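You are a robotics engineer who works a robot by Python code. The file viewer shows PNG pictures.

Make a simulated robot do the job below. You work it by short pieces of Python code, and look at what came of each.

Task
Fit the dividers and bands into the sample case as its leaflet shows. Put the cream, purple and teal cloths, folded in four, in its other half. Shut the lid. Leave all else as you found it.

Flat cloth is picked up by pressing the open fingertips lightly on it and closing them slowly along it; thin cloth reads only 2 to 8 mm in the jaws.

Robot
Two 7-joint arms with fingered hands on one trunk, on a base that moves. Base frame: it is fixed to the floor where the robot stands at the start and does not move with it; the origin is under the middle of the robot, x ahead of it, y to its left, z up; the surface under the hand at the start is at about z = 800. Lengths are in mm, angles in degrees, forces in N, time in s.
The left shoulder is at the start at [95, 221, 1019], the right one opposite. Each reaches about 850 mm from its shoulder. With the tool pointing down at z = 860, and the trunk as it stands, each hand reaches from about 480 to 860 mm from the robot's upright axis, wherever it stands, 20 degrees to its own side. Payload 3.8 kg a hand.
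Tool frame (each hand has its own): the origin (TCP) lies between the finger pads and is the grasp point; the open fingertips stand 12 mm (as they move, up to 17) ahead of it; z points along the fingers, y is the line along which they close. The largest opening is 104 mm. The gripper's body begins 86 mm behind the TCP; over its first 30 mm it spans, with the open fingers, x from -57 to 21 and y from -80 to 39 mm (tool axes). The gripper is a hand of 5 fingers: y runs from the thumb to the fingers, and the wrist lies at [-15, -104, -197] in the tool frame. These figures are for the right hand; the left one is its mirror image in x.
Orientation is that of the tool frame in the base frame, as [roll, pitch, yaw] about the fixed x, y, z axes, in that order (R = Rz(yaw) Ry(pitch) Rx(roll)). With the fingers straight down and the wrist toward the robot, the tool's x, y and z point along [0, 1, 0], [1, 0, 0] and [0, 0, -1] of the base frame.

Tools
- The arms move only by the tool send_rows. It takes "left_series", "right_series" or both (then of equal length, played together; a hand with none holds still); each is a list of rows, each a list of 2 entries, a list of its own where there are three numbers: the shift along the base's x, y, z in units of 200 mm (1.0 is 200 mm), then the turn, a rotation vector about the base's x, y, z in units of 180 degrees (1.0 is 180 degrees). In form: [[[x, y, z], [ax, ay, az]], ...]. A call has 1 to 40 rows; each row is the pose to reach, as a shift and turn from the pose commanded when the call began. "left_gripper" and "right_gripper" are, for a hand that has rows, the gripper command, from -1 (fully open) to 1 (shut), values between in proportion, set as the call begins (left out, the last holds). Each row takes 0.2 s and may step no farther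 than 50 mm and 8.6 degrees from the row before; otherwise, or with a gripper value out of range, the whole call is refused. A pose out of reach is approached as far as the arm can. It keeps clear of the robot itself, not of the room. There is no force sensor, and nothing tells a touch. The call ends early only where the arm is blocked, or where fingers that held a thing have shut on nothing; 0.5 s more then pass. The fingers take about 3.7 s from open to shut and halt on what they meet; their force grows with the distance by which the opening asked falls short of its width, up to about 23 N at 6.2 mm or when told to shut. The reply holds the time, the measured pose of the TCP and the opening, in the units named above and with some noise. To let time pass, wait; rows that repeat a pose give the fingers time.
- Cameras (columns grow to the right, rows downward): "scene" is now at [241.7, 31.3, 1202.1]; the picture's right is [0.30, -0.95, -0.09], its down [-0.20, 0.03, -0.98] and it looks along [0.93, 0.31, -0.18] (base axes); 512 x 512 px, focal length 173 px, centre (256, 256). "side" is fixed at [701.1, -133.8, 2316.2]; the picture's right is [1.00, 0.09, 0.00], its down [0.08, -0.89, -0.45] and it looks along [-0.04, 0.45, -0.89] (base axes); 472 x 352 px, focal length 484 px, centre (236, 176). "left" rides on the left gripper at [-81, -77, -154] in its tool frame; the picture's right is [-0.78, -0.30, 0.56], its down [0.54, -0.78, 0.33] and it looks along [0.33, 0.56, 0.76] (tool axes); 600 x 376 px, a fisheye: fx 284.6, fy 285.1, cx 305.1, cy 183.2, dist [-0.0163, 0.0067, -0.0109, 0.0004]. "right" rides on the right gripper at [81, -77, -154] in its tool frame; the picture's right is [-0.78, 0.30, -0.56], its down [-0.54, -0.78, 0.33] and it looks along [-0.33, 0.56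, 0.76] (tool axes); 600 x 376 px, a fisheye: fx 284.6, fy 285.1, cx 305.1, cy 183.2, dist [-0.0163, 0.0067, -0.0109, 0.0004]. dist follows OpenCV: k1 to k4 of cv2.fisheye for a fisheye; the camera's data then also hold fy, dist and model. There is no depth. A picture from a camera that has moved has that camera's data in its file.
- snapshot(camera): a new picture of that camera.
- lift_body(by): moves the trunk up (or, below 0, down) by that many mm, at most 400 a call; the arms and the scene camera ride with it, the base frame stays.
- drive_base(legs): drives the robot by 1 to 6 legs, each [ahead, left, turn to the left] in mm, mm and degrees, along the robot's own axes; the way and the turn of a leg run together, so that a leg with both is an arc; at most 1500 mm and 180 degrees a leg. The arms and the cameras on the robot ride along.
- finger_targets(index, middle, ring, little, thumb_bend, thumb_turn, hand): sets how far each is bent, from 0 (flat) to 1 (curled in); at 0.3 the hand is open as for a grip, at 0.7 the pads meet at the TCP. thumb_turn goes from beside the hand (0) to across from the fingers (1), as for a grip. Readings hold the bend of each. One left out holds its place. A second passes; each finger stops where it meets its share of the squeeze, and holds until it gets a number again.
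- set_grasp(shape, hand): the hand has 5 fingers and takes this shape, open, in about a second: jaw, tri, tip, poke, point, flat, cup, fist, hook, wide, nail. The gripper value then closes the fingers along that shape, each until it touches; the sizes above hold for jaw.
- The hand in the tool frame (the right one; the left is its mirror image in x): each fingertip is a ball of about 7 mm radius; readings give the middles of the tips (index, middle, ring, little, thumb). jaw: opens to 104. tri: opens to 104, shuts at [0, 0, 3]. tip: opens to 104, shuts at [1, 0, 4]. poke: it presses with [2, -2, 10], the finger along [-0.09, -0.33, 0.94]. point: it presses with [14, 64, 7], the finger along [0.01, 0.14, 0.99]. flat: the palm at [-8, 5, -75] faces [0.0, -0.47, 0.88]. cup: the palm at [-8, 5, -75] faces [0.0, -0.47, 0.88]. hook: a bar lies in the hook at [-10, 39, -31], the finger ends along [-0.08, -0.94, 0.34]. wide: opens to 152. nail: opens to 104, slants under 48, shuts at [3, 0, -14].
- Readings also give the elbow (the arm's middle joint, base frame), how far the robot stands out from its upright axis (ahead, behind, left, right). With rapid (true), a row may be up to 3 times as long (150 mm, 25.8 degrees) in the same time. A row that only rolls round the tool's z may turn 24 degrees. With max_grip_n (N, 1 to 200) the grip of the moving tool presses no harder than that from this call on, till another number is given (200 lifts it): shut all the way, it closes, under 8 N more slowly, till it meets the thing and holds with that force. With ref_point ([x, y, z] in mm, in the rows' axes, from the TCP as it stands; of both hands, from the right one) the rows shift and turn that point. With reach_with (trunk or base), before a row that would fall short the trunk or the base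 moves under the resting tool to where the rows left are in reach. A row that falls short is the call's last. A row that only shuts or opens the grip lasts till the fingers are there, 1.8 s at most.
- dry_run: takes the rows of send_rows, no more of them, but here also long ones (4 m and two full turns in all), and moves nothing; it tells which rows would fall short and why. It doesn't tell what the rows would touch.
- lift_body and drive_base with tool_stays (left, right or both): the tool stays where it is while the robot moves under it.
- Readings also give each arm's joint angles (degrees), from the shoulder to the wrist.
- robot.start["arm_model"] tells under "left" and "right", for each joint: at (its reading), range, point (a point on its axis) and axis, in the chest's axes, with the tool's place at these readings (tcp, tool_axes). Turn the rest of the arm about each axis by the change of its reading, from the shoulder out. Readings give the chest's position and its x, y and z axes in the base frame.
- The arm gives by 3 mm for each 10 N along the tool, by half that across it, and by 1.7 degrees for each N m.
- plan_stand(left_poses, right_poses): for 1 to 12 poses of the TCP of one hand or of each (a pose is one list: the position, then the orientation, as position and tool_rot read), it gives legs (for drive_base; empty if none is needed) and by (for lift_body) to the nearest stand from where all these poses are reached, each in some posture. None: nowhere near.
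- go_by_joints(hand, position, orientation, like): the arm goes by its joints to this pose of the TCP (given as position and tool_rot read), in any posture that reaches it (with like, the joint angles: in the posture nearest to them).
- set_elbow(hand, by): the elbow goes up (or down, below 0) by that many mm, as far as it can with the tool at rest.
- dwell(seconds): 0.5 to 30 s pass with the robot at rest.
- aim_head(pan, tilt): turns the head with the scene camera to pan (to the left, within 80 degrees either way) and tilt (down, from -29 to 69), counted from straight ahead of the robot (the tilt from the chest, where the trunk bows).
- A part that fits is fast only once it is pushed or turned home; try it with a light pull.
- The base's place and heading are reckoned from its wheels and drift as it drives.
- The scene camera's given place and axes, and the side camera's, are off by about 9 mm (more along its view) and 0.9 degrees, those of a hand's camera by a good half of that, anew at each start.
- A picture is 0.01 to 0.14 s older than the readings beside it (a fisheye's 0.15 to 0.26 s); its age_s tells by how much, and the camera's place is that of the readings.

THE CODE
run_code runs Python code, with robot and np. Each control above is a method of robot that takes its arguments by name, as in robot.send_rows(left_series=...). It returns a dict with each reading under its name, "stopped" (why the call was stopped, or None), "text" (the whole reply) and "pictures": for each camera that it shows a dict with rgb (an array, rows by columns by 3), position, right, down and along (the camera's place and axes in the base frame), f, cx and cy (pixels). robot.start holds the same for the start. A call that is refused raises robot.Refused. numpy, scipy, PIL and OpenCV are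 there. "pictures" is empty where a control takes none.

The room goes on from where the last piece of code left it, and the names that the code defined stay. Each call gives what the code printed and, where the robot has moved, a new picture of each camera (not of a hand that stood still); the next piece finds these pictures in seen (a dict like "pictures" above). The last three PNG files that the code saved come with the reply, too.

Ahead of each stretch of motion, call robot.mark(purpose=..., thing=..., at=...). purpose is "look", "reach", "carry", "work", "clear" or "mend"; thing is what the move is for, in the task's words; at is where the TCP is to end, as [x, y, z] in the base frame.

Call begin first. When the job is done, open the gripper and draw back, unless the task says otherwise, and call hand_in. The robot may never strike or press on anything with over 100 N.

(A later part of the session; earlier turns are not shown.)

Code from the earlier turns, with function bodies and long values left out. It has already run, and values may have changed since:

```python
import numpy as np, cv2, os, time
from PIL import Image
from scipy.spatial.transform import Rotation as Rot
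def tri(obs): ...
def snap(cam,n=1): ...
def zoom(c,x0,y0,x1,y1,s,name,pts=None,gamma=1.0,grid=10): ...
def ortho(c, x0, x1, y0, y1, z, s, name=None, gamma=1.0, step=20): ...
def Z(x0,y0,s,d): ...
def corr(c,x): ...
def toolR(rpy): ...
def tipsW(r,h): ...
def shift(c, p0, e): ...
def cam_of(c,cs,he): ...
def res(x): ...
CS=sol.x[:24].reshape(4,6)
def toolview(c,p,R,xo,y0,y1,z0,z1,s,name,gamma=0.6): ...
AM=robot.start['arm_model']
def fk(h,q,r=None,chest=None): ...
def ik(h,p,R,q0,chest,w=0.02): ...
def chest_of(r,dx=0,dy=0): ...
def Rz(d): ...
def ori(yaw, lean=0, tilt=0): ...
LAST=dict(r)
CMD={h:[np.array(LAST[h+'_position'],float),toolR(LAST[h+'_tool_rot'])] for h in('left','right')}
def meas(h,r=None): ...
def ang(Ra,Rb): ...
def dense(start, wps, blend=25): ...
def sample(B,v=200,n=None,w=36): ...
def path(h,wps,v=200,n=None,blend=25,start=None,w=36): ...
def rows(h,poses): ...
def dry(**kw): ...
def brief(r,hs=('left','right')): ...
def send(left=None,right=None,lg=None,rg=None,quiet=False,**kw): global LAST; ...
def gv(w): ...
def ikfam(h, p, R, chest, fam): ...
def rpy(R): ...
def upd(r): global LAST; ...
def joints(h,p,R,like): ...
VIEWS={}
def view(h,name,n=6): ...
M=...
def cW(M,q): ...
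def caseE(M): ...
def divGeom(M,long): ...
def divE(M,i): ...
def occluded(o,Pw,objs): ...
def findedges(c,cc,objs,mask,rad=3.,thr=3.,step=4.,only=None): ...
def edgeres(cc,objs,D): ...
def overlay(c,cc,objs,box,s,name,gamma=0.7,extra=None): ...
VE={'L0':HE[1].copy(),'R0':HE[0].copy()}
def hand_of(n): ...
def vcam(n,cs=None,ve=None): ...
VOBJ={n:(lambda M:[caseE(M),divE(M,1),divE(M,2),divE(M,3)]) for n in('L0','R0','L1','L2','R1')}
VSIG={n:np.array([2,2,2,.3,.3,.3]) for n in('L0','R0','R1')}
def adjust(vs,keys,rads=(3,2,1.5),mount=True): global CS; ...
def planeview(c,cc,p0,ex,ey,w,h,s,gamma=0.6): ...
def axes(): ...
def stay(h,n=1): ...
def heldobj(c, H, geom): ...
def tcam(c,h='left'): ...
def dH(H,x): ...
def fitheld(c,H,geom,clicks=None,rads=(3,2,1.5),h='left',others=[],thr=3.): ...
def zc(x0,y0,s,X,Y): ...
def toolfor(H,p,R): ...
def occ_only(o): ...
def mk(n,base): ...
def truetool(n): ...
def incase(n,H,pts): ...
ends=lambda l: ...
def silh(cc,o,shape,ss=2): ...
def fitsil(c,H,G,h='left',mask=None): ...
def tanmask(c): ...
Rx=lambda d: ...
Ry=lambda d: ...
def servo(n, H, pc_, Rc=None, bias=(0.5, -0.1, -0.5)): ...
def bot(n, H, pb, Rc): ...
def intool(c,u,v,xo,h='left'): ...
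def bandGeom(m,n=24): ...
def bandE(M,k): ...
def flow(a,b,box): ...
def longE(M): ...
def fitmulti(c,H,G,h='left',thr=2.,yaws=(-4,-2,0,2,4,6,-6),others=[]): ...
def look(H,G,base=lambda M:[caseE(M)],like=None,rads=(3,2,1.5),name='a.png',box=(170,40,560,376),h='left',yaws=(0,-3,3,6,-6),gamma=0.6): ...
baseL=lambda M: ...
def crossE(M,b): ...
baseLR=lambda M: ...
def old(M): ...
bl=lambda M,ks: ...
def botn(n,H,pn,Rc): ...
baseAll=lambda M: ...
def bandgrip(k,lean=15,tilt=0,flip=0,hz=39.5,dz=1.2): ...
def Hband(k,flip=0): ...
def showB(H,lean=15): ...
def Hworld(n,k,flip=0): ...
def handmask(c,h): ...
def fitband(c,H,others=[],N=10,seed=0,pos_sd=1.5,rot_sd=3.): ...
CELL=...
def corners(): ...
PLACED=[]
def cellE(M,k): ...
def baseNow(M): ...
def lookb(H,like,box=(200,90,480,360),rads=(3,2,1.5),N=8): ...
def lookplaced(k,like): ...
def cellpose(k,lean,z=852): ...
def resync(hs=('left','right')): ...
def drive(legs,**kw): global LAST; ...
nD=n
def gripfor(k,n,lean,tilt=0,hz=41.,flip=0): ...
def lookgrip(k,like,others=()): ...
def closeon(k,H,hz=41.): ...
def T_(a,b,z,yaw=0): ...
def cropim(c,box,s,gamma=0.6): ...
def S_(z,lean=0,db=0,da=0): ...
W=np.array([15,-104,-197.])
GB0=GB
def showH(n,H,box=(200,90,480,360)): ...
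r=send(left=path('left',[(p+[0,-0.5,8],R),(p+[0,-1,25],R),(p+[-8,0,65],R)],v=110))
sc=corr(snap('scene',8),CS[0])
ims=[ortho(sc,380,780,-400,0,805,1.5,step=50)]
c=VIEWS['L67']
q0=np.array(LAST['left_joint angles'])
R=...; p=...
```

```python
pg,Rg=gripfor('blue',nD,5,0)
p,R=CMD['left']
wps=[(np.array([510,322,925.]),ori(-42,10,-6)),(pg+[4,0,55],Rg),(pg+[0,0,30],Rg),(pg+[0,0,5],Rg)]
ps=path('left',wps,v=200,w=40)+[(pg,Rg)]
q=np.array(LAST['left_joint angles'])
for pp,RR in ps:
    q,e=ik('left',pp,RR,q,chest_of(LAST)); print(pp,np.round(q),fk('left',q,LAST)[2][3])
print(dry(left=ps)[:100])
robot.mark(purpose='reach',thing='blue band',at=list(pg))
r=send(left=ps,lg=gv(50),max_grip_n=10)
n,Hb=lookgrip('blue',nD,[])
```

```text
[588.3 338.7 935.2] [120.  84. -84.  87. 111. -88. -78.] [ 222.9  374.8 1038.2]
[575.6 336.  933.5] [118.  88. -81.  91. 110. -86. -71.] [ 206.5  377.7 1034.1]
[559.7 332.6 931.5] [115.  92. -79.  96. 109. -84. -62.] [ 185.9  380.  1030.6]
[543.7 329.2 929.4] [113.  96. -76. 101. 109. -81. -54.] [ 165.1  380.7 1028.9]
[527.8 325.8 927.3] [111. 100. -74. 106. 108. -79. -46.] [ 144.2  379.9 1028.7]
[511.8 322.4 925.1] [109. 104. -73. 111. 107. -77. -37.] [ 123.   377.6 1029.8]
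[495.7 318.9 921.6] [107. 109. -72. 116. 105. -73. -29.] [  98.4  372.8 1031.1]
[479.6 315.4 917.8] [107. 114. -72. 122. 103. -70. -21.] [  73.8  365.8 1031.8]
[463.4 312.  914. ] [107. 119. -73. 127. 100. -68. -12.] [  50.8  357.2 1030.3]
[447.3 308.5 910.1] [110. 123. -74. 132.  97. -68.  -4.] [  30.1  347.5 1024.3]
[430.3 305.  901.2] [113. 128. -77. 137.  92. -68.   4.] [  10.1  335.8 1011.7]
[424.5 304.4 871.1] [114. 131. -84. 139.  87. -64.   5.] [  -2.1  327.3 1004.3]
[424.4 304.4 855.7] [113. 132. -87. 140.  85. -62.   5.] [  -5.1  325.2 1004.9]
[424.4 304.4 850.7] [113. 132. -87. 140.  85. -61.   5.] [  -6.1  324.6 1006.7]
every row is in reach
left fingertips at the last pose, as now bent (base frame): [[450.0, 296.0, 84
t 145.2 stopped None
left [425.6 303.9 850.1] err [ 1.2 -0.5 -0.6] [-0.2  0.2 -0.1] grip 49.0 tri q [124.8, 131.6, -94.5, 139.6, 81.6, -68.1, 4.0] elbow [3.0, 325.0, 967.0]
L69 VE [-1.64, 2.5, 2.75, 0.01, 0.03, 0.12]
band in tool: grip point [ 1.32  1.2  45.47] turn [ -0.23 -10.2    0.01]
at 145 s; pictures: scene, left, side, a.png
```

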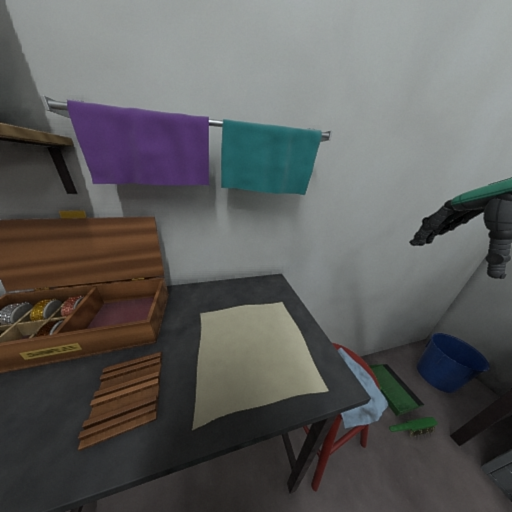

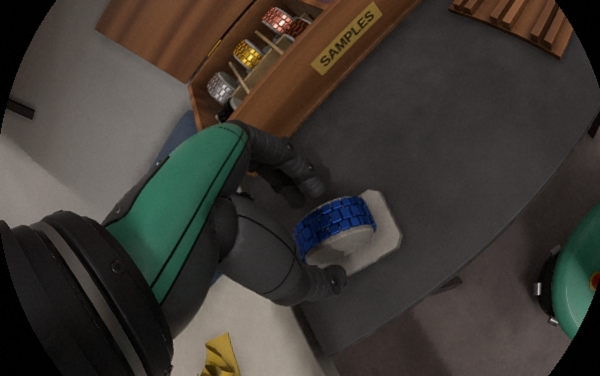

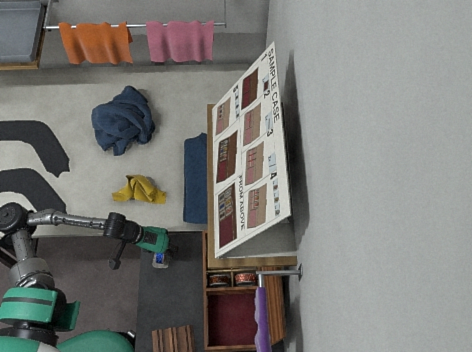

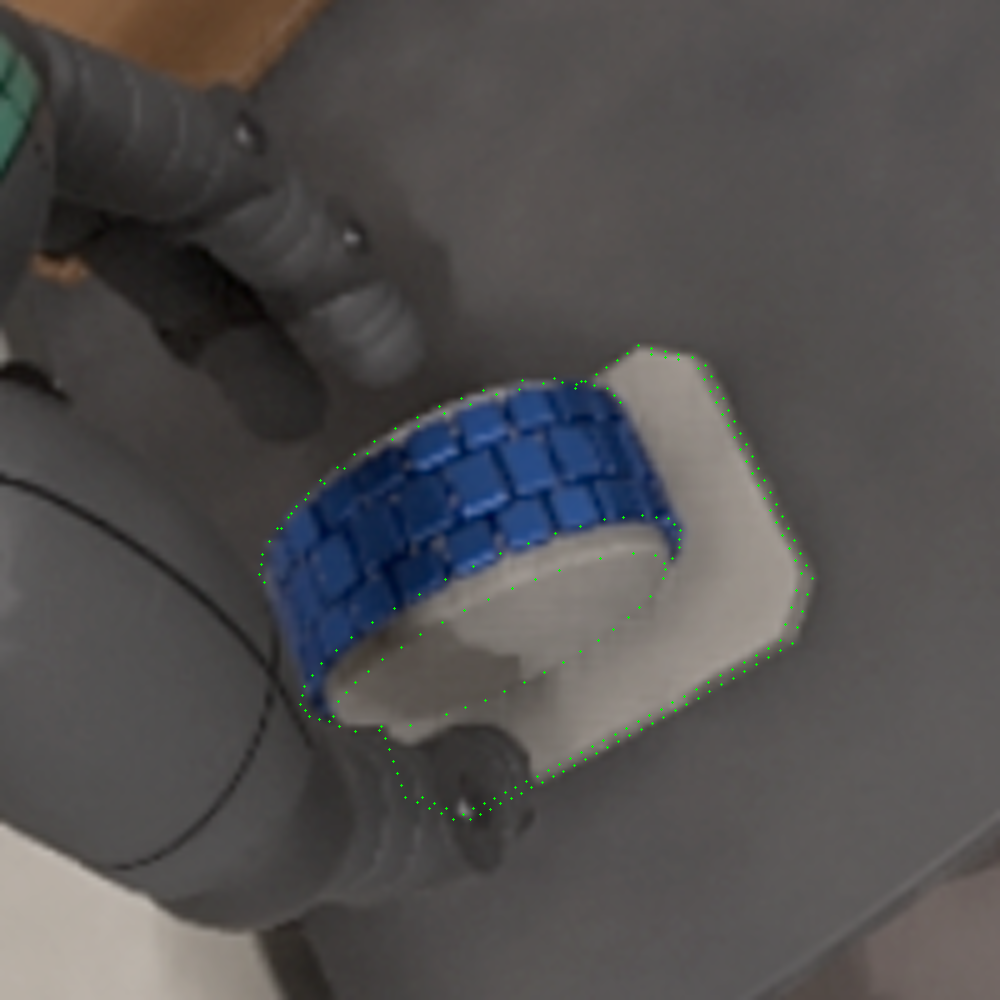

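```python
Hb,r=closeon('blue',Hb,hz=42.0); print(r['left_grip_width'])
n,Hb=lookgrip('blue',n,[])
a0,b0=CELL['blue']
p,R=CMD['left']
pt,Rt=toolfor(Hb,cW(M,(a0+1.5,b0,880)),Rz(M['cth']))
pt=pt-np.array([-0.3,1.8,-1.5])
def Rmid(f): return Rot.from_rotvec(Rot.from_matrix(Rt@R.T).as_rotvec()*f).as_matrix()@R
wps=[(p+[0,0,15],R),(p+[25,-2,55],Rmid(.15)),(np.array([520,297,935.]),Rmid(.6)),(pt+[-25,0,12],Rmid(.97)),(pt+[-3,0,7],Rt),(pt,Rt)]
ps=path('left',wps,v=180,blend=20,w=38)
for q,Rq in ps: print(q,q+Rq@W, q+Rq@Hb[1])
print(dry(left=ps))
```

```text
t 146.8 stopped None
left [426.8 302.2 846.7] err [ 0.9 -0.8 -0.5] [-0.2  0.2 -0.2] grip 20.8 tri q [124.5, 131.5, -95.1, 139.8, 80.9, -67.4, 4.4] elbow [2.9, 326.0, 968.1]
[[-8.9, 15.6, 4.3], [8.9, 18.0, 3.5], [24.3, -7.0, -58.0], [36.8, -8.1, -63.9], [0.9, -20.8, 2.7]] [0.62, 0.62, 0.97, 0.98, 0.61, 1.0]
20.8
L70 VE [0.01, 1.72, 1.75, -0.02, -0.12, 0.13]
band in tool: grip point [-1.01 -1.78 41.07] turn [ -0.09 -10.21   0.11]
[427.  302.9 860. ] [ 323.1  307.2 1057.6] [424.9 304.5 815.7]
[437.7 302.1 881.2] [ 334.6  315.6 1078.8] [435.7 303.8 836.9]
[451.9 301.  901.2] [ 351.2  326.8 1098.9] [450.1 303.  856.9]
[465.2 300.2 909. ] [ 368.4  337.8 1106.6] [463.6 302.4 864.7]
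[478.4 299.4 915.3] [ 386.8  348.3 1112.9] [477.1 301.8 870.9]
[491.6 298.7 921.5] [ 406.5  358.1 1119.2] [490.6 301.1 877.2]
[504.8 297.9 927.8] [ 427.5  367.  1125.5] [504.1 300.4 883.5]
[518.2 297.  933.7] [ 449.7  374.9 1131.4] [517.7 299.6 889.4]
[533.  295.2 935.6] [ 474.4  380.7 1133.3] [532.9 297.9 891.2]
[548.3 293.1 936.2] [ 500.3  385.  1134. ] [548.5 295.7 891.9]
[563.6 291.  936.9] [ 526.9  388.  1134.6] [564.  293.6 892.5]
[578.9 288.9 937.5] [ 554.1  389.6 1135.3] [579.7 291.4 893.2]
[601.2 288.  933.4] [ 584.8  390.4 1131.1] [602.2 290.4 889.1]
[610.7 288.  925.9] [ 595.7  390.6 1123.6] [611.7 290.4 881.5]
every row is in reach
left fingertips at the last pose, as now bent (base frame): [[605.0, 270.0, 920.0], [623.0, 270.0, 922.0], [631.0, 297.0, 986.0], [641.0, 299.0, 992.0], [610.0, 308.0, 923.0]]
at 147 s; pictures: scene, left, side, a.png
```

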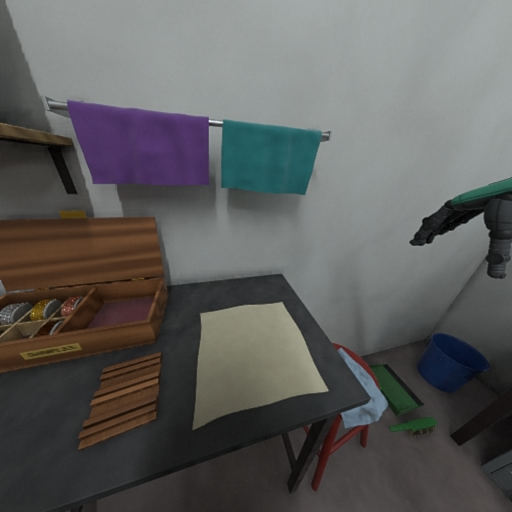

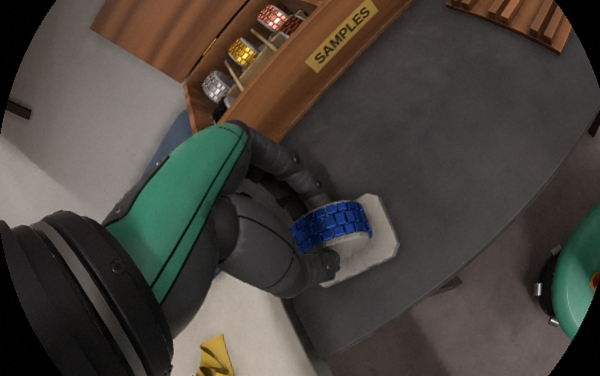

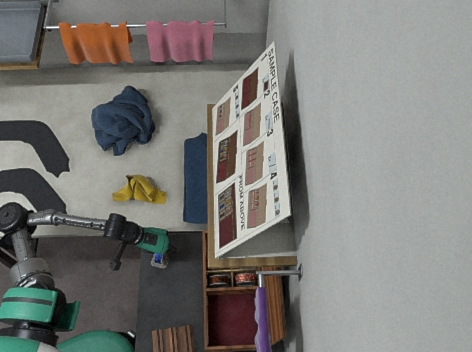

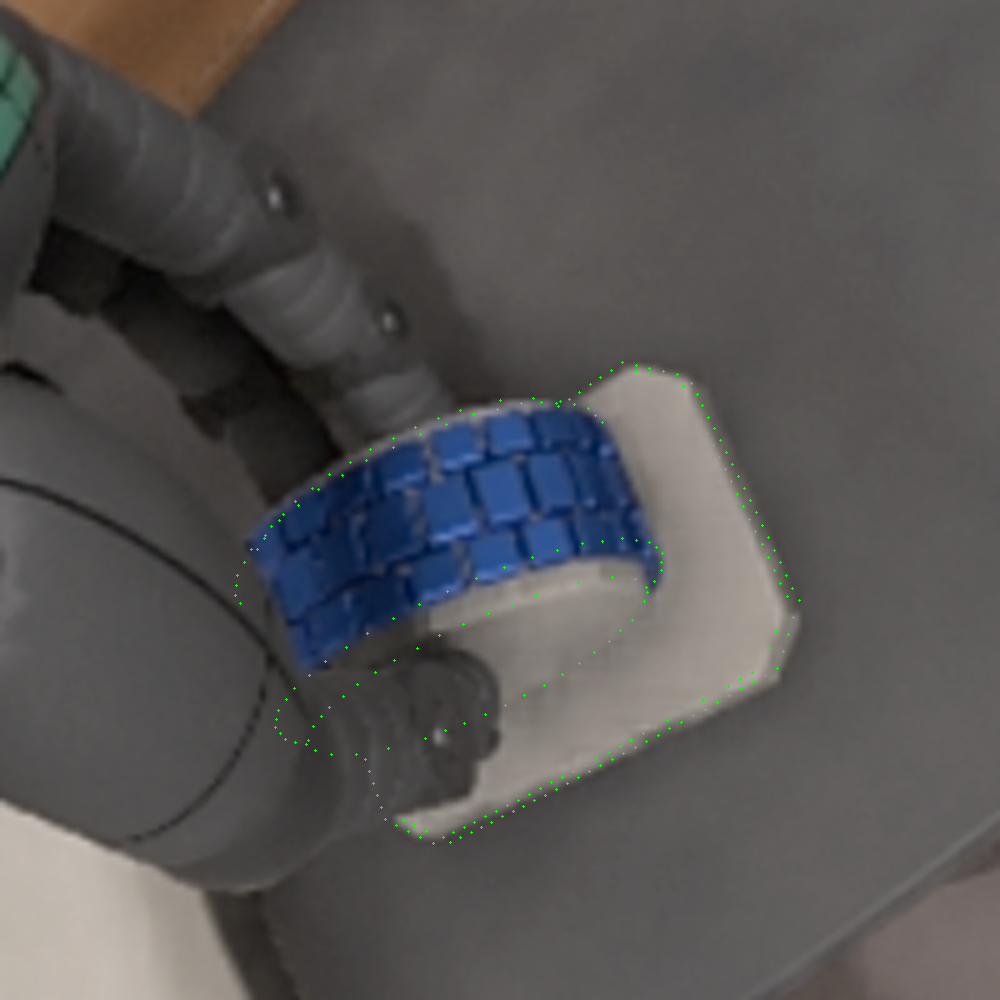

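```python
robot.mark(purpose='carry',thing='blue band',at=list(pt-[0,0,62]))
r=send(left=ps)
n,Hb=lookb(Hb,[-0.3,1.8,-1.3,-.2,.4,0.05],rads=(4,3,2,1.5))
```

```text
t 150.1 stopped None
left [611.8 287.4 925. ] err [ 1.1 -0.6 -0.9] [ 0.2 -0.1  0. ] grip 18.8 tri q [125.5, 72.8, -96.4, 72.4, 127.6, -91.7, -80.2] elbow [276.2, 357.0, 1053.9]
scores [2274, 2271, 2267, 2260, 2039, 2031, 1869, 1852]
band in tool: grip point [ 1.18 -1.36 40.1 ] turn [-0.4  -8.96 -3.73]
L71 VE [-0.54  1.71 -0.67 -0.38  0.41  0.09] base middle [-42.21  82.19 880.97] turn [-0.77  1.6  -3.69]
 left edge b [106.59 110.5 ] right edge b [53.89 57.8 ] ends a [ -4.92 -79.5 ] z [879.76 881.42 880.52 882.18 879.95 882.  ]
at 150 s; pictures: scene, left, side, a.png
```

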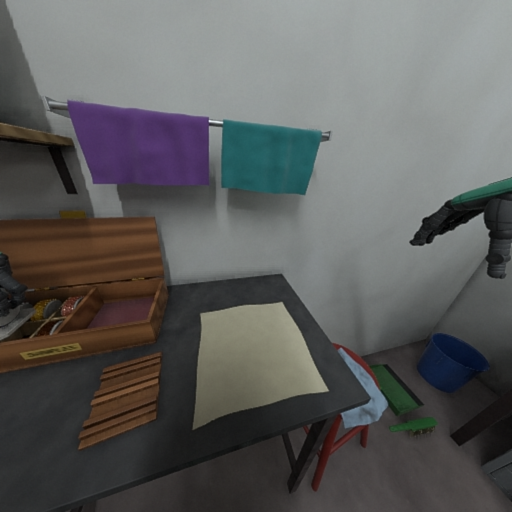

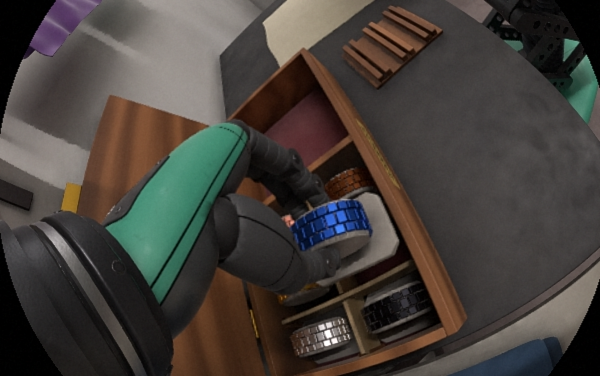

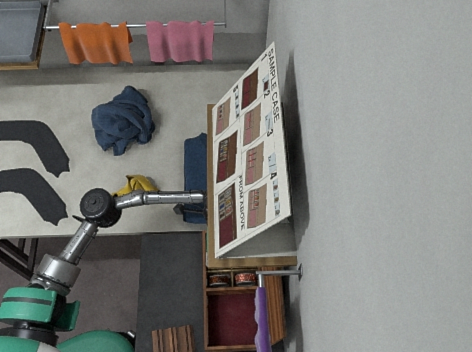

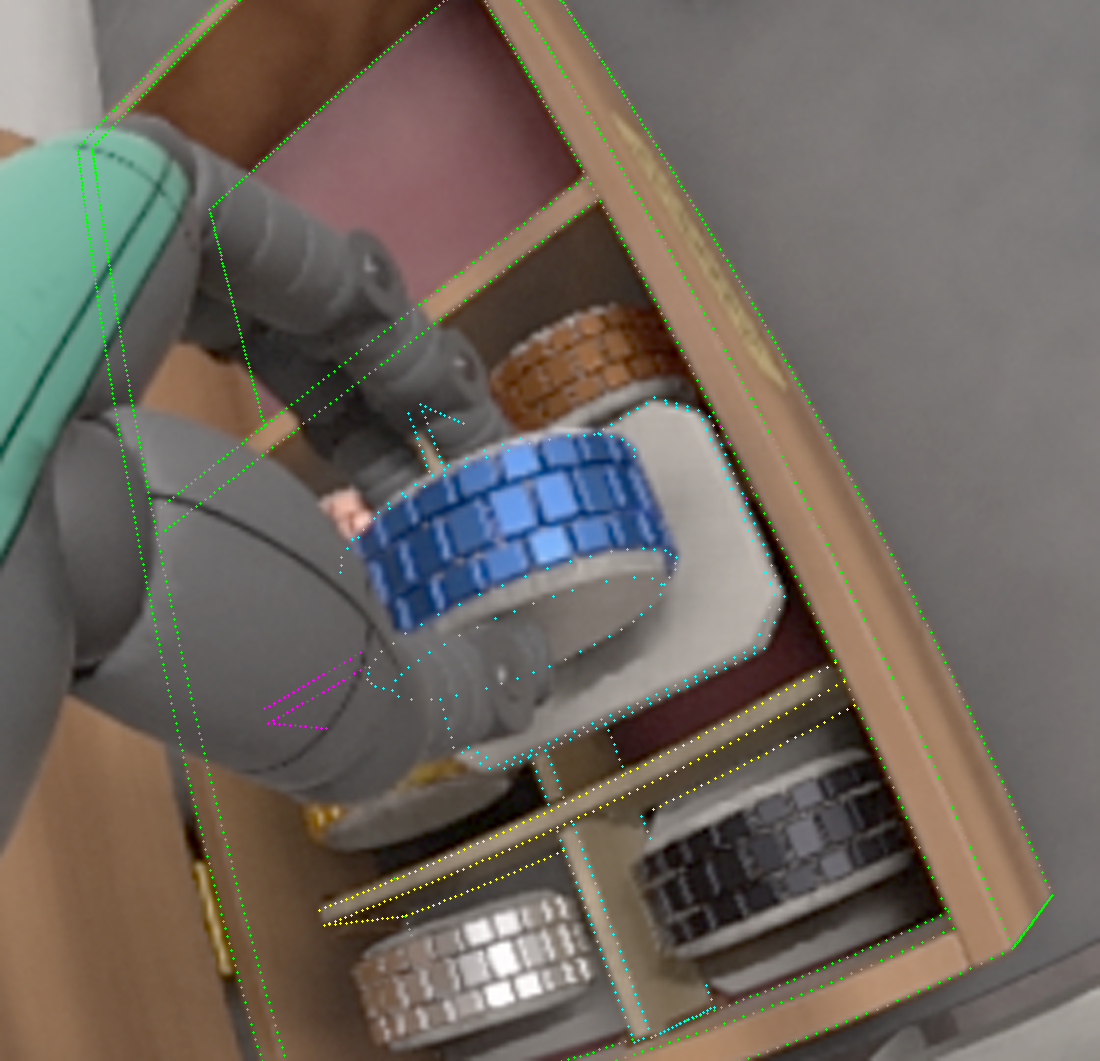

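```python
GB=GB0; M2=dict(M); M2['ra']-=.6; M2['rb']-=.6; GB=bandGeom(M2)
c=VIEWS[n]; p_,R_=truetool(n); T=c['tR']@R_.T
oth=[(o[0][:0],o[1],T@o[2],c['tp']+T@(o[3]-p_)) for o in baseAll(M)]
H=fitband(c,Hb,others=oth,N=6); showB(H); showH(n,H); Hb=H
BI=(1.2,-.6,-.8)
ps=[S_(879,0,0,2),S_(871,0,0,1.8),S_(860,0,0,1.0),S_(851,0,0,0.4),S_(849,0,0,0.3)]
r=send(left=ps)
H1=Hb
n,H2=lookb(Hb,n,N=4); showH(n,H1)
```

```text
scores [2320, 2319, 2294, 2281, 2251, 2130]
band in tool: grip point [ 2.51 -1.27 39.73] turn [ -0.45 -10.91  -3.81]
L71 VE [-0.54  1.71 -0.67 -0.38  0.41  0.09] base middle [-42.18  82.12 881.28] turn [-0.82 -0.35 -3.77]
 left edge b [106.47 110.45] right edge b [53.78 57.76] ends a [ -4.88 -79.48] z [881.1  880.7  881.85 881.45 881.52 881.03]
t 151.4 stopped None
left [613.5 289.  892.3] err [ 1.4 -0.4 -1.2] [ 0.2 -0.1 -0.1] grip 19.1 tri q [122.1, 75.0, -96.7, 75.9, 125.8, -86.2, -78.2] elbow [268.0, 362.2, 1045.0]
scores [1745, 1683, 1670, 1479]
band in tool: grip point [ 2.58 -0.65 41.44] turn [ -0.27 -13.73  -3.4 ]
L72 VE [-0.38  2.33  0.25 -0.25  0.4   0.07] base middle [-38.36  84.4  847.76] turn [ 0.63 -2.94  0.24]
 left edge b [110.92 110.68] right edge b [58.11 57.87] ends a [ -1.03 -75.69] z [849.6  846.49 849.03 845.91 849.68 845.84]
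L72 VE [-0.38  2.33  0.25 -0.25  0.4   0.07] base middle [-40.32  84.79 849.54] turn [ 0.33 -0.12 -0.12]
 left edge b [111.14 111.26] right edge b [58.32 58.45] ends a [ -2.94 -77.7 ] z [849.76 849.63 849.45 849.32 849.62 849.46]
at 151 s; pictures: scene, left, side, a.png
```

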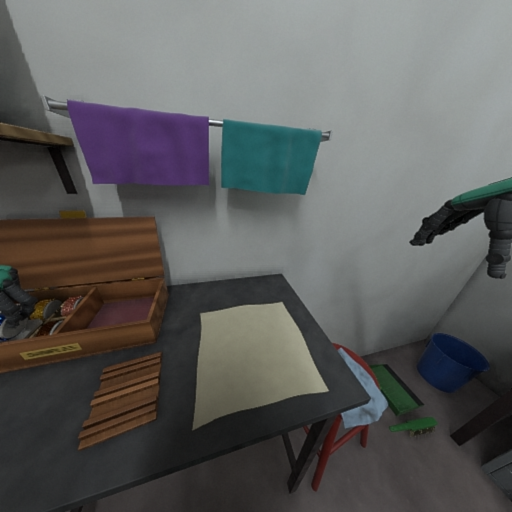

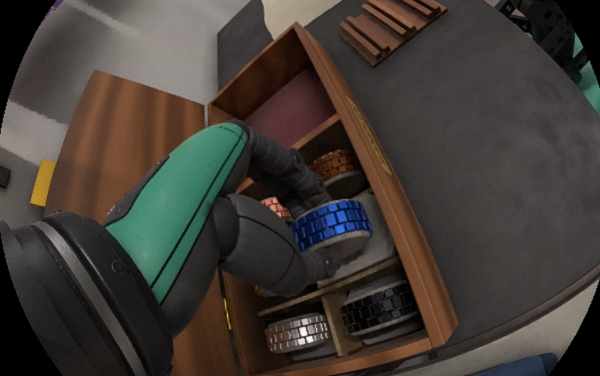

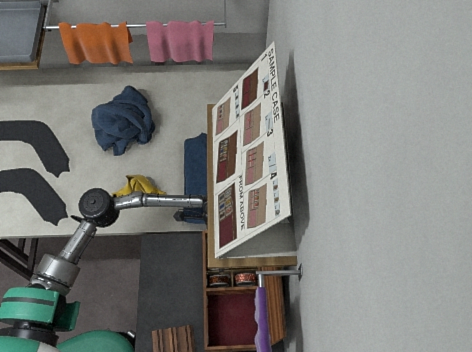

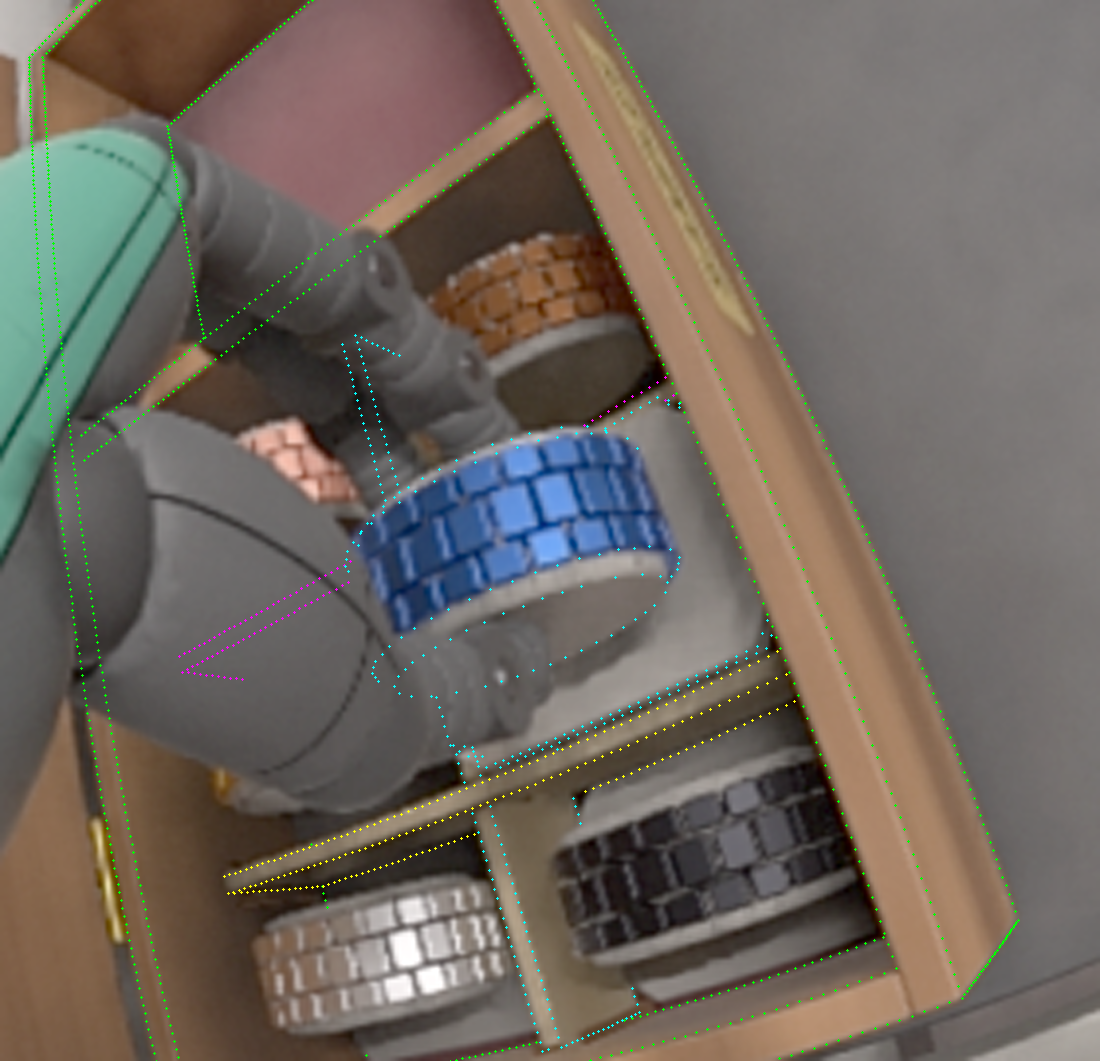

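```python
Hb=H1; VE[n][2]=-0.8; BI=(1.4,-.4,-1.1)
ps=[S_(846,0,0,-0.2),S_(840,0,0,-0.2),S_(832),S_(823),S_(816.5)]
r=send(left=ps)
n,H2=lookb(Hb,n,N=1); showH(n,Hb); print(r['left_bend'],r['left_fingertips'])
```

```text
t 152.8 stopped None
left [612.6 287.7 860.6] err [ 1.2 -0.9 -0.8] [-0.2  0.  -0.2] grip 19.1 tri q [118.3, 76.0, -97.2, 77.1, 126.4, -82.5, -80.4] elbow [263.9, 363.8, 1037.1]
scores [989]
band in tool: grip point [ 2.39 -0.79 40.53] turn [  0.17 -11.54  -3.84]
L73 VE [-1.47  2.94  2.03 -0.27  0.44  0.06] base middle [-41.99  83.95 818.8 ] turn [ 0.44 -0.53 -0.26]
 left edge b [110.22 110.5 ] right edge b [57.41 57.69] ends a [ -4.61 -79.37] z [819.28 818.72 818.87 818.32 819.14 818.45]
L73 VE [-1.47  2.94  2.03 -0.27  0.44  0.06] base middle [-42.54  83.98 819.61] turn [-0.2   0.09 -0.16]
 left edge b [110.3  110.48] right edge b [57.49 57.66] ends a [ -5.16 -79.92] z [819.47 819.56 819.65 819.75 819.55 819.67]
[0.61, 0.62, 1.0, 1.0, 0.62, 1.0] [[-10.4, 17.3, 5.4], [8.0, 17.7, 4.0], [25.5, -4.9, -65.4], [36.5, -5.4, -70.3], [0.1, -21.0, 3.3]]
at 153 s; pictures: scene, left, side, a.png
```

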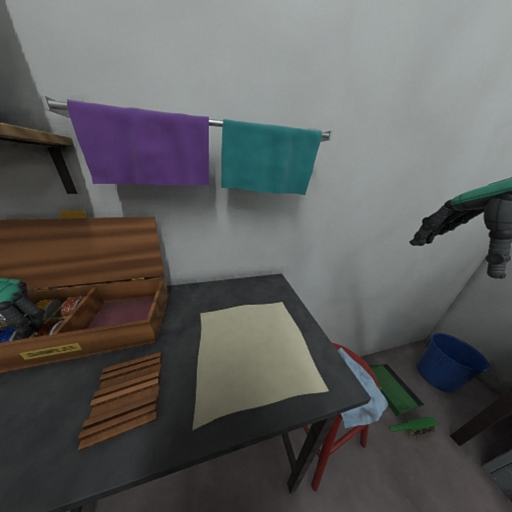

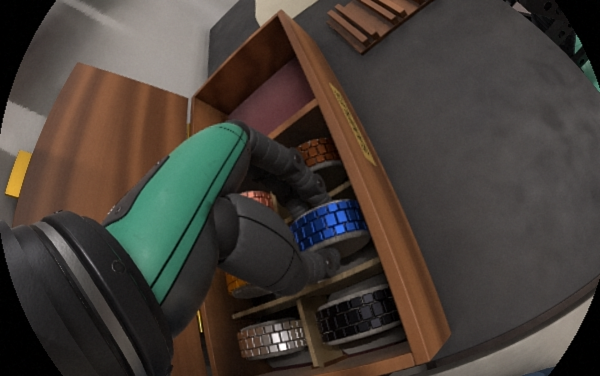

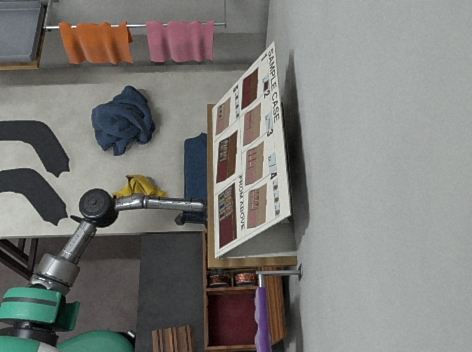

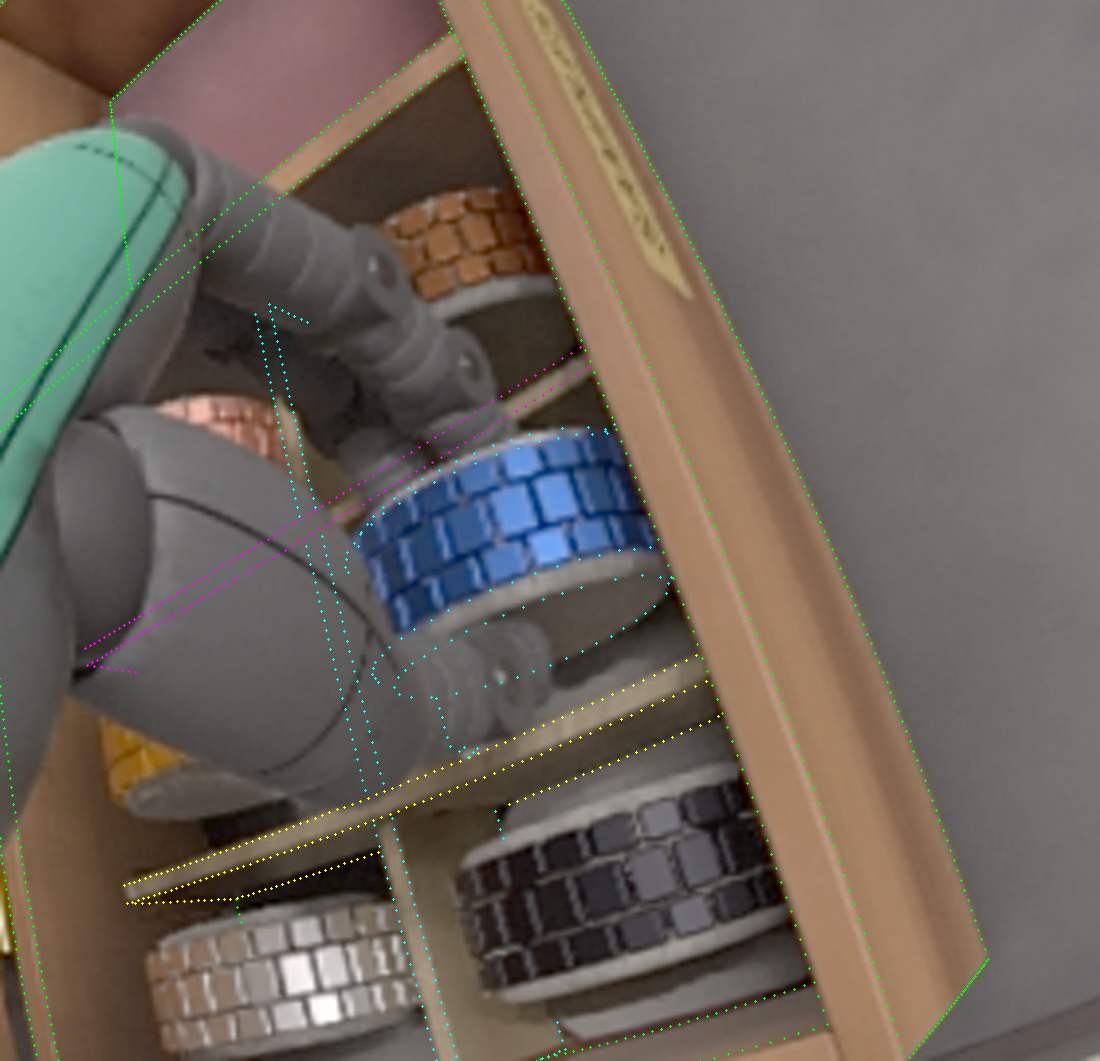

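```python
p,R=CMD['left']
robot.mark(purpose='clear',thing='blue band',at=list(p+[-5,0,65]))
r=send(left=stay('left',1),lg=gv(33))
r=send(left=path('left',[(p+[0,0,10],R),(p+[0,0,28],R),(p+[-5,-5,65],R)],v=120))
GB=GB0
nl=lookplaced('blue','L71'); PLACED.append('blue')
```

```text
t 154.3 stopped None
left [612.6 287.8 860.7] err [ 1.2 -0.8 -0.7] [-0.2 -0.1 -0.2] grip 34.4 tri q [118.3, 76.0, -97.2, 77.1, 126.4, -82.5, -80.4] elbow [263.9, 362.9, 1037.1]
t 156.0 stopped None
left [607.9 282.7 925.9] err [ 1.5 -0.9 -0.5] [-0.1 -0.1 -0.2] grip 34.0 tri q [127.9, 74.8, -98.2, 76.4, 126.6, -89.2, -75.1] elbow [266.0, 361.0, 1053.0]
{}
[[-1.18  1.11 -3.2  -0.01 -0.35 -0.21]
 [-6.13  3.26  2.44 -0.13 -0.13 -0.69]]
L74 [-0.87  1.89 -1.37 -0.23  0.38  0.07] 743 med 0.18
at 156 s; pictures: scene, left, side, a.png
```

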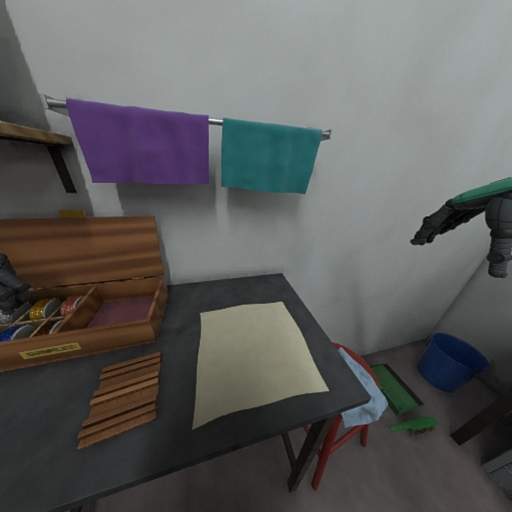

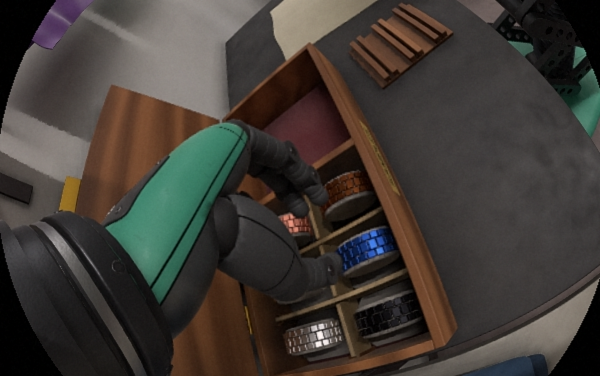

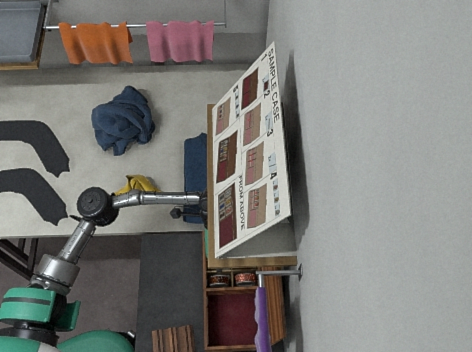

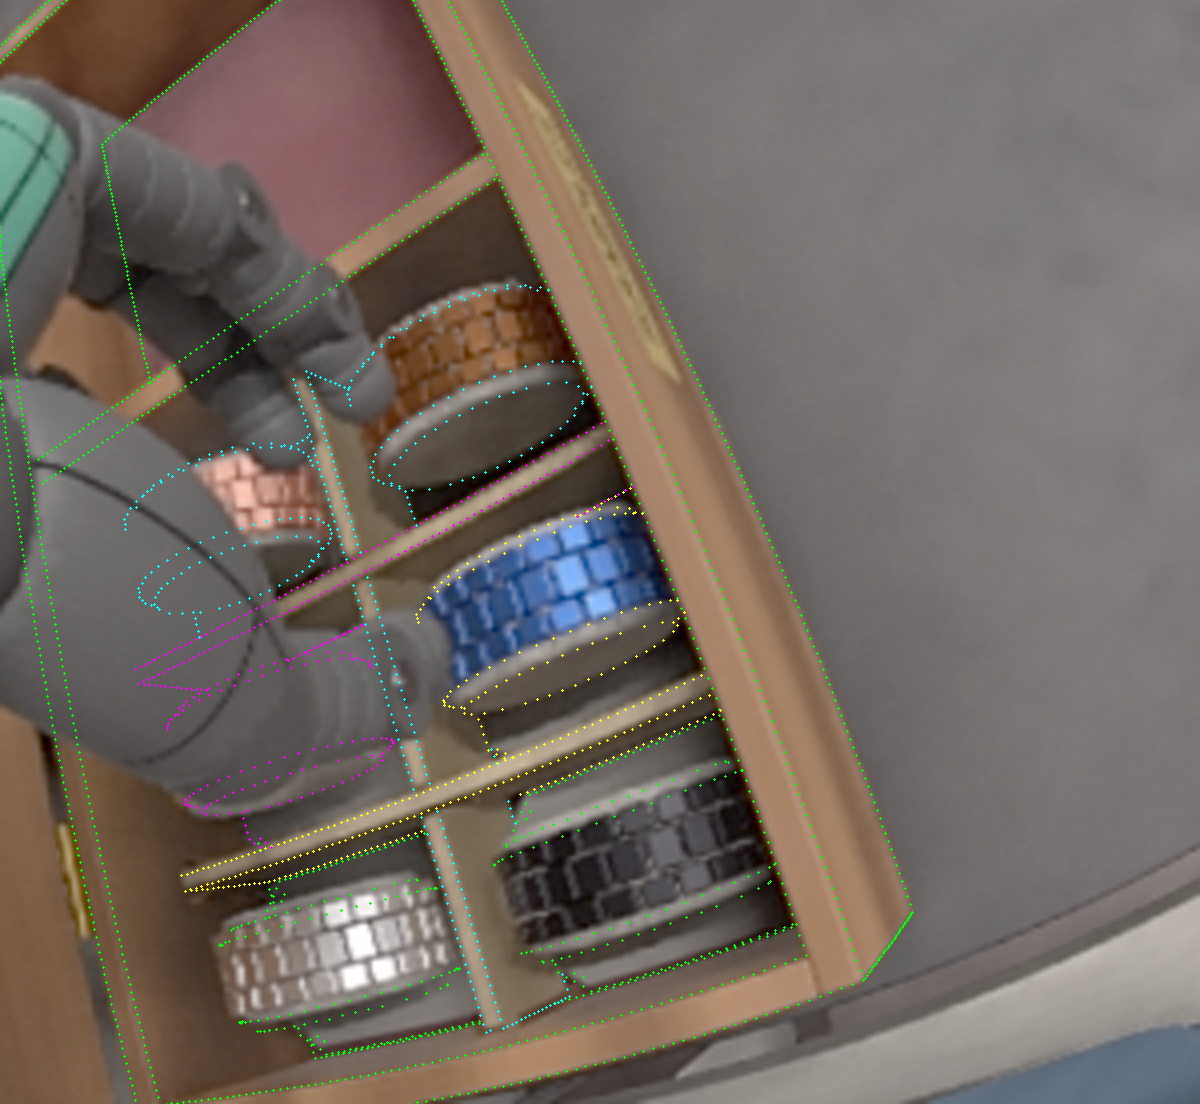

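```python
print(AM['right']['range'], LAST['right_joint angles'], LAST['chest position'])
qL=np.array(LAST['left_joint angles']); qR=np.array([120,90,-90,110,90,-70,10.])
ch=chest_of(LAST)
def O(h,yaw,lean=0,tilt=0):
    # lean>0: the hand's top leans toward its index side (mirror-aware); yaw is absolute
    return ori(yaw,lean if h=='left' else -lean,tilt)
def chk(h,p,R,q):
    q,e=ik(h,np.array(p,float),R,q,ch); pts=fk(h,q,chest=ch)[2]; cam=np.array(p)+R@np.array([-81 if h=='left' else 81,-77,-154])
    print(h,np.round(p),np.round(q),'err',round(e,1),'elbow',np.round(pts[3]),'wrist',np.round(pts[5]),'cam',np.round(cam)); return q
for z,x,t in [(880,0,0),(813,0,0),(935,0,0),(826,120,-30)]:
    qL=chk('left',(559+x,-95+x*.09,z),O('left',0,-8,t),qL); qR=chk('right',(578+x,-306+x*.09,z),O('right',10,-8,t),qR)
print('second fold')
for (x,y,z,l) in [(640,-195,815,10),(640,-195,935,15),(660,45,1000,25),(665,70,935,20),(672,170,840,15)]:
    qL=chk('left',(x-45,y-4,z),O('left',-85,l),qL); qR=chk('right',(x+42,y+4,z),O('right',95,l),qR)
```

```text
[[-66.0, 170.0], [-23.0, 147.0], [-147.0, 147.0], [2.0, 144.0], [-164.0, 164.0], [-115.0, 115.0], [-172.0, 172.0]] [120.7, 89.7, -59.8, 112.3, -87.6, 96.1, -157.6] [128.2, -133.8, 1031.7]
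left [559. -95. 880.] [117.  44. -89. 128.  63. -82.  89.] err 0.0 elbow [ 393.  270. 1058.] wrist [ 455.  -53. 1073.] cam [ 482. -154. 1044.]
right [ 578. -306.  880.] [114.  72. -87. 129.  74. -66.  54.] err 0.0 elbow [ 282. -624. 1036.] wrist [ 482. -366. 1073.] cam [ 492. -261. 1044.]
left [559. -95. 813.] [110.  45. -95. 129.  52. -78.  93.] err 0.0 elbow [ 395.  271. 1027.] wrist [ 455.  -53. 1006.] cam [ 482. -154.  977.]
right [ 578. -306.  813.] [104.  73. -90. 130.  63. -60.  57.] err 0.0 elbow [ 280. -625. 1014.] wrist [ 482. -366. 1006.] cam [ 492. -261.  977.]
left [559. -95. 935.] [125.  44. -87. 125.  73. -83.  86.] err 0.0 elbow [ 387.  267. 1090.] wrist [ 455.  -53. 1128.] cam [ 482. -154. 1099.]
right [ 578. -306.  935.] [116.  70. -79. 126.  81. -73.  51.] err 0.0 elbow [ 290. -620. 1045.] wrist [ 482. -366. 1128.] cam [ 492. -261. 1099.]
left [679. -84. 826.] [109.  25. -89.  72.  91. -82.  48.] err 0.0 elbow [ 444.  183. 1031.] wrist [ 687.  -38. 1045.] cam [ 689. -140. 1007.]
right [ 698. -295.  826.] [108.  34. -87.  67.  94. -84.  24.] err 0.0 elbow [ 424. -494. 1026.] wrist [ 714. -339. 1045.] cam [ 698. -238. 1007.]
second fold
left [ 595 -199  815] [100.  29. -84. 101.  85. -56. -17.] err 0.0 elbow [434. 204. 991.] wrist [ 566.  -97. 1012.] cam [ 482. -132.  953.]
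right [ 682 -191  815] [ 94.  35. -72.  81. 102. -69. -58.] err 0.0 elbow [ 416. -500.  971.] wrist [ 672. -297. 1012.] cam [ 583. -277.  953.]
left [ 595 -199  935] [111.  28. -76. 101.  91. -65. -15.] err 0.0 elbow [ 436.  199. 1045.] wrist [ 549.  -98. 1129.] cam [ 471. -133. 1063.]
right [ 682 -191  935] [105.  35. -68.  83. 104. -75. -53.] err 0.0 elbow [ 420. -502. 1020.] wrist [ 655. -298. 1129.] cam [ 571. -278. 1063.]
left [ 615   41 1000] [110.  64. -64. 109. 106. -72. -45.] err 0.0 elbow [ 318.  338. 1039.] wrist [ 536.  139. 1185.] cam [ 470.  106. 1105.]
right [ 702   49 1000] [119.  -4. -75.  52.  97. -65. -47.] err 0.0 elbow [ 448. -308. 1085.] wrist [ 642.  -61. 1185.] cam [ 571.  -40. 1105.]
left [620  66 935] [102.  68. -66. 108. 108. -69. -51.] err 0.0 elbow [ 304.  346. 1020.] wrist [ 558.  165. 1125.] cam [ 485.  131. 1052.]
right [707  74 935] [115. -11. -80.  42. 101. -62. -51.] err 0.0 elbow [ 445. -273. 1062.] wrist [ 663.  -35. 1126.] cam [ 585.  -14. 1052.]
left [627 166 840] [ 90.  75. -68.  98. 115. -68. -72.] err 0.0 elbow [ 268.  362. 1001.] wrist [ 581.  267. 1034.] cam [503. 232. 968.]
right [714 174 840] [108. -23. -90.  29. 109. -50. -54.] err 46.5 elbow [ 423. -214. 1023.] wrist [ 647.   27. 1026.] cam [603.  87. 968.]
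at 156 s; pictures: none, as the robot has not moved
```

```python
def seq():
    S=[]
    for z,x,t in [(880,0,0),(813,0,0),(935,0,0),(826,120,-30)]:
        S.append(('f1',((559+x,-95+x*.2,z),O('left',0,-8,t)),((578+x,-306+x*.2,z),O('right',10,-8,t))))
    for (x,y,z,l) in [(640,-170,815,10),(640,-170,935,15),(660,45,1000,25),(665,70,935,20),(668,170,840,15)]:
        S.append(('f2',((x-45,y-4,z),O('left',-83,l)),((x+42,y+4,z),O('right',97,l))))
    for (xl,yl,xr,yr,z) in [(724,100,752,-110,1155),(762,-170,788,-366,1135)]:
        S.append(('rail0',((xl-110,yl,z-70),O('left',0,-8,70)),((xr-110,yr,z-70),O('right',12,-8,70))))
        S.append(('rail',((xl,yl,z),O('left',3,-8,120)),((xr,yr,z),O('right',12,-8,120))))
        S.append(('pull',((xl-110,yl-20,z-20),O('left',3,-8,70)),((xr-110,yr-20,z-20),O('right',12,-8,70))))
        S.append(('hang',((640,-70,1050),O('left',3,-8,30)),((665,-280,1050),O('right',12,-8,30))))
    return S
rg=np.array(AM['left']['range'])
for bx,by,bh in [(70,-134,0),(70,-40,0),(40,-40,0),(40,0,0),(50,-70,8),(50,-134,15)]:
    cp,cR=chest_of(LAST); b0=np.array([70,-134,0.]); ch=(np.array([bx,by,0])+Rz(bh)@(cp-b0),Rz(bh)@cR)
    qL=np.array([117,44,-89,128,63,-82,89.]); qR=np.array([114,72,-87,129,74,-66,54.]); out=[]
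    for nm,L_,R_ in seq():
        qL,e1=ik('left',np.array(L_[0],float),L_[1],qL,ch); qR,e2=ik('right',np.array(R_[0],float),R_[1],qR,ch)
        m1=np.minimum(qL-rg[:,0],rg[:,1]-qL); m2=np.minimum(qR-rg[:,0],rg[:,1]-qR)
        out.append('%s L%d:%d%s R%d:%d%s'%(nm,m1.argmin()+1,m1.min(),'!' if e1>1 else '',m2.argmin()+1,m2.min(),'!' if e2>1 else ''))
    print((bx,by,bh),' | '.join(out)); print()
```

```text
(70, -134, 0) f1 L4:15 R4:14 | f1 L4:14 R4:13 | f1 L4:18 R4:17 | f1 L6:33 R6:31 | f2 L4:39 R6:45 | f2 L4:39 R6:39 | f2 L4:33 R2:18 | f2 L4:34 R2:11 | f2 L4:44 R2:0! | rail0 L4:0! R4:15 | rail L6:22 R2:34 | pull L5:0! R4:15 | hang L5:2 R4:21 | rail0 L4:23 R4:11 | rail L2:25 R2:28 | pull L2:22 R4:13 | hang L5:1 R4:21

(70, -40, 0) f1 L4:26 R4:18 | f1 L4:26 R4:17 | f1 L4:29 R4:21 | f1 L6:33 R6:30 | f2 L2:39 R6:42 | f2 L2:38 R6:36 | f2 L4:33 R2:36 | f2 L4:33 R2:31 | f2 L4:36 R2:6 | rail0 L4:0! R4:6 | rail L4:46 R2:15 | pull L4:2 R4:7 | hang L5:5 R4:24 | rail0 L2:16 R4:18 | rail L2:4 R2:45 | pull L2:11 R4:22 | hang L5:5 R4:24

(40, -40, 0) f1 L4:32 R4:24 | f1 L4:31 R4:23 | f1 L6:32 R4:27 | f1 L2:28 R6:29 | f2 L2:37 R6:39 | f2 L2:36 R6:34 | f2 L4:40 R2:31 | f2 L4:40 R2:25 | f2 L4:44 R2:0! | rail0 L5:3 R4:12 | rail L6:42 R2:15 | pull L5:5 R4:12 | hang L5:3 R6:26 | rail0 L2:16 R4:24 | rail L2:0! R2:44 | pull L2:12 R4:28 | hang L5:3 R4:30

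(40, 0, 0) f1 L6:33 R4:27 | f1 L6:37 R4:27 | f1 L6:32 R4:30 | f1 L2:19 R6:29 | f2 L2:29 R6:38 | f2 L2:29 R6:32 | f2 L4:42 R2:38 | f2 L4:41 R2:33 | f2 L4:42 R2:5 | rail0 L4:6 R4:10 | rail L6:41 R2:18 | pull L4:11 R4:11 | hang L5:3 R6:28 | rail0 L2:11 R4:29 | rail L2:0! R2:13 | pull L2:6 R2:23 | hang L5:3 R6:23

(50, -70, 8) f1 L4:34 R4:15 | f1 L4:33 R4:14 | f1 L6:34 R4:18 | f1 L2:18 R6:30 | f2 L2:30 R6:44 | f2 L2:30 R6:37 | f2 L6:43 R2:43 | f2 L4:45 R2:38 | f2 L6:47 R2:12 | rail0 L5:0 R4:5 | rail L6:41 R2:15 | pull L5:1 R4:6 | hang L5:0 R4:21 | rail0 L2:13 R4:15 | rail L2:0! R2:47 | pull L2:9 R4:18 | hang L5:0 R4:21

(50, -134, 15) f1 L4:33 R4:8 | f1 L4:33 R4:7 | f1 L4:36 R4:11 | f1 L2:10 R6:30 | f2 L2:30 R6:49 | f2 L2:29 R6:40 | f2 L6:41 R2:44 | f2 L6:42 R2:39 | f2 L6:41 R2:5 | rail0 L5:0! R4:5 | rail L6:38 R7:47 | pull L5:0! R4:5 | hang L2:0! R4:15 | rail0 L2:14 R4:6 | rail L2:0! R2:41 | pull L2:11 R4:9 | hang L2:0! R4:15
at 156 s; pictures: none, as the robot has not moved
```

```python
robot.mark(purpose='reach',thing='cream cloth',at=[559,-95,815])
r=drive([[0,94,0]]); resync()
print(r['chest position'],r['chest axes'],r['robot x, y, heading'])
sc=corr(snap('scene',8),CS[0]); SC2=sc
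overlay(sc,sc,baseAll(M),(0,200,260,400),4.5,'a.png',gamma=0.7)
ortho(sc,380,780,-400,0,805,2,name='b.png',step=50)
```

```text
[ 71.8 -39.4  -0.2]
t 157.8 stopped None
left [608.4 374.9 926. ] err [ 1.9  1.6 -0.4] [-0.1 -0.1 -0.2] grip 34.0 tri q [127.8, 74.8, -98.1, 76.4, 126.6, -89.3, -75.1] elbow [267.1, 453.9, 1053.1]
right [ 521.1 -442.4 1059.8] err [ 0.6  2.  -0.4] [0.1 0.  0. ] grip 103.6 jaw q [120.7, 89.7, -59.8, 112.3, -87.6, 96.1, -157.6] elbow [189.0, -554.0, 1040.9]
[129.0, -41.5, 1031.9] [[0.9544, -0.0013, -0.2986], [0.0016, 1.0, 0.0006], [0.2986, -0.0011, 0.9544]] [71.8, -39.4, -0.2]
at 158 s; pictures: scene, right, left, side, a.png, b.png
```

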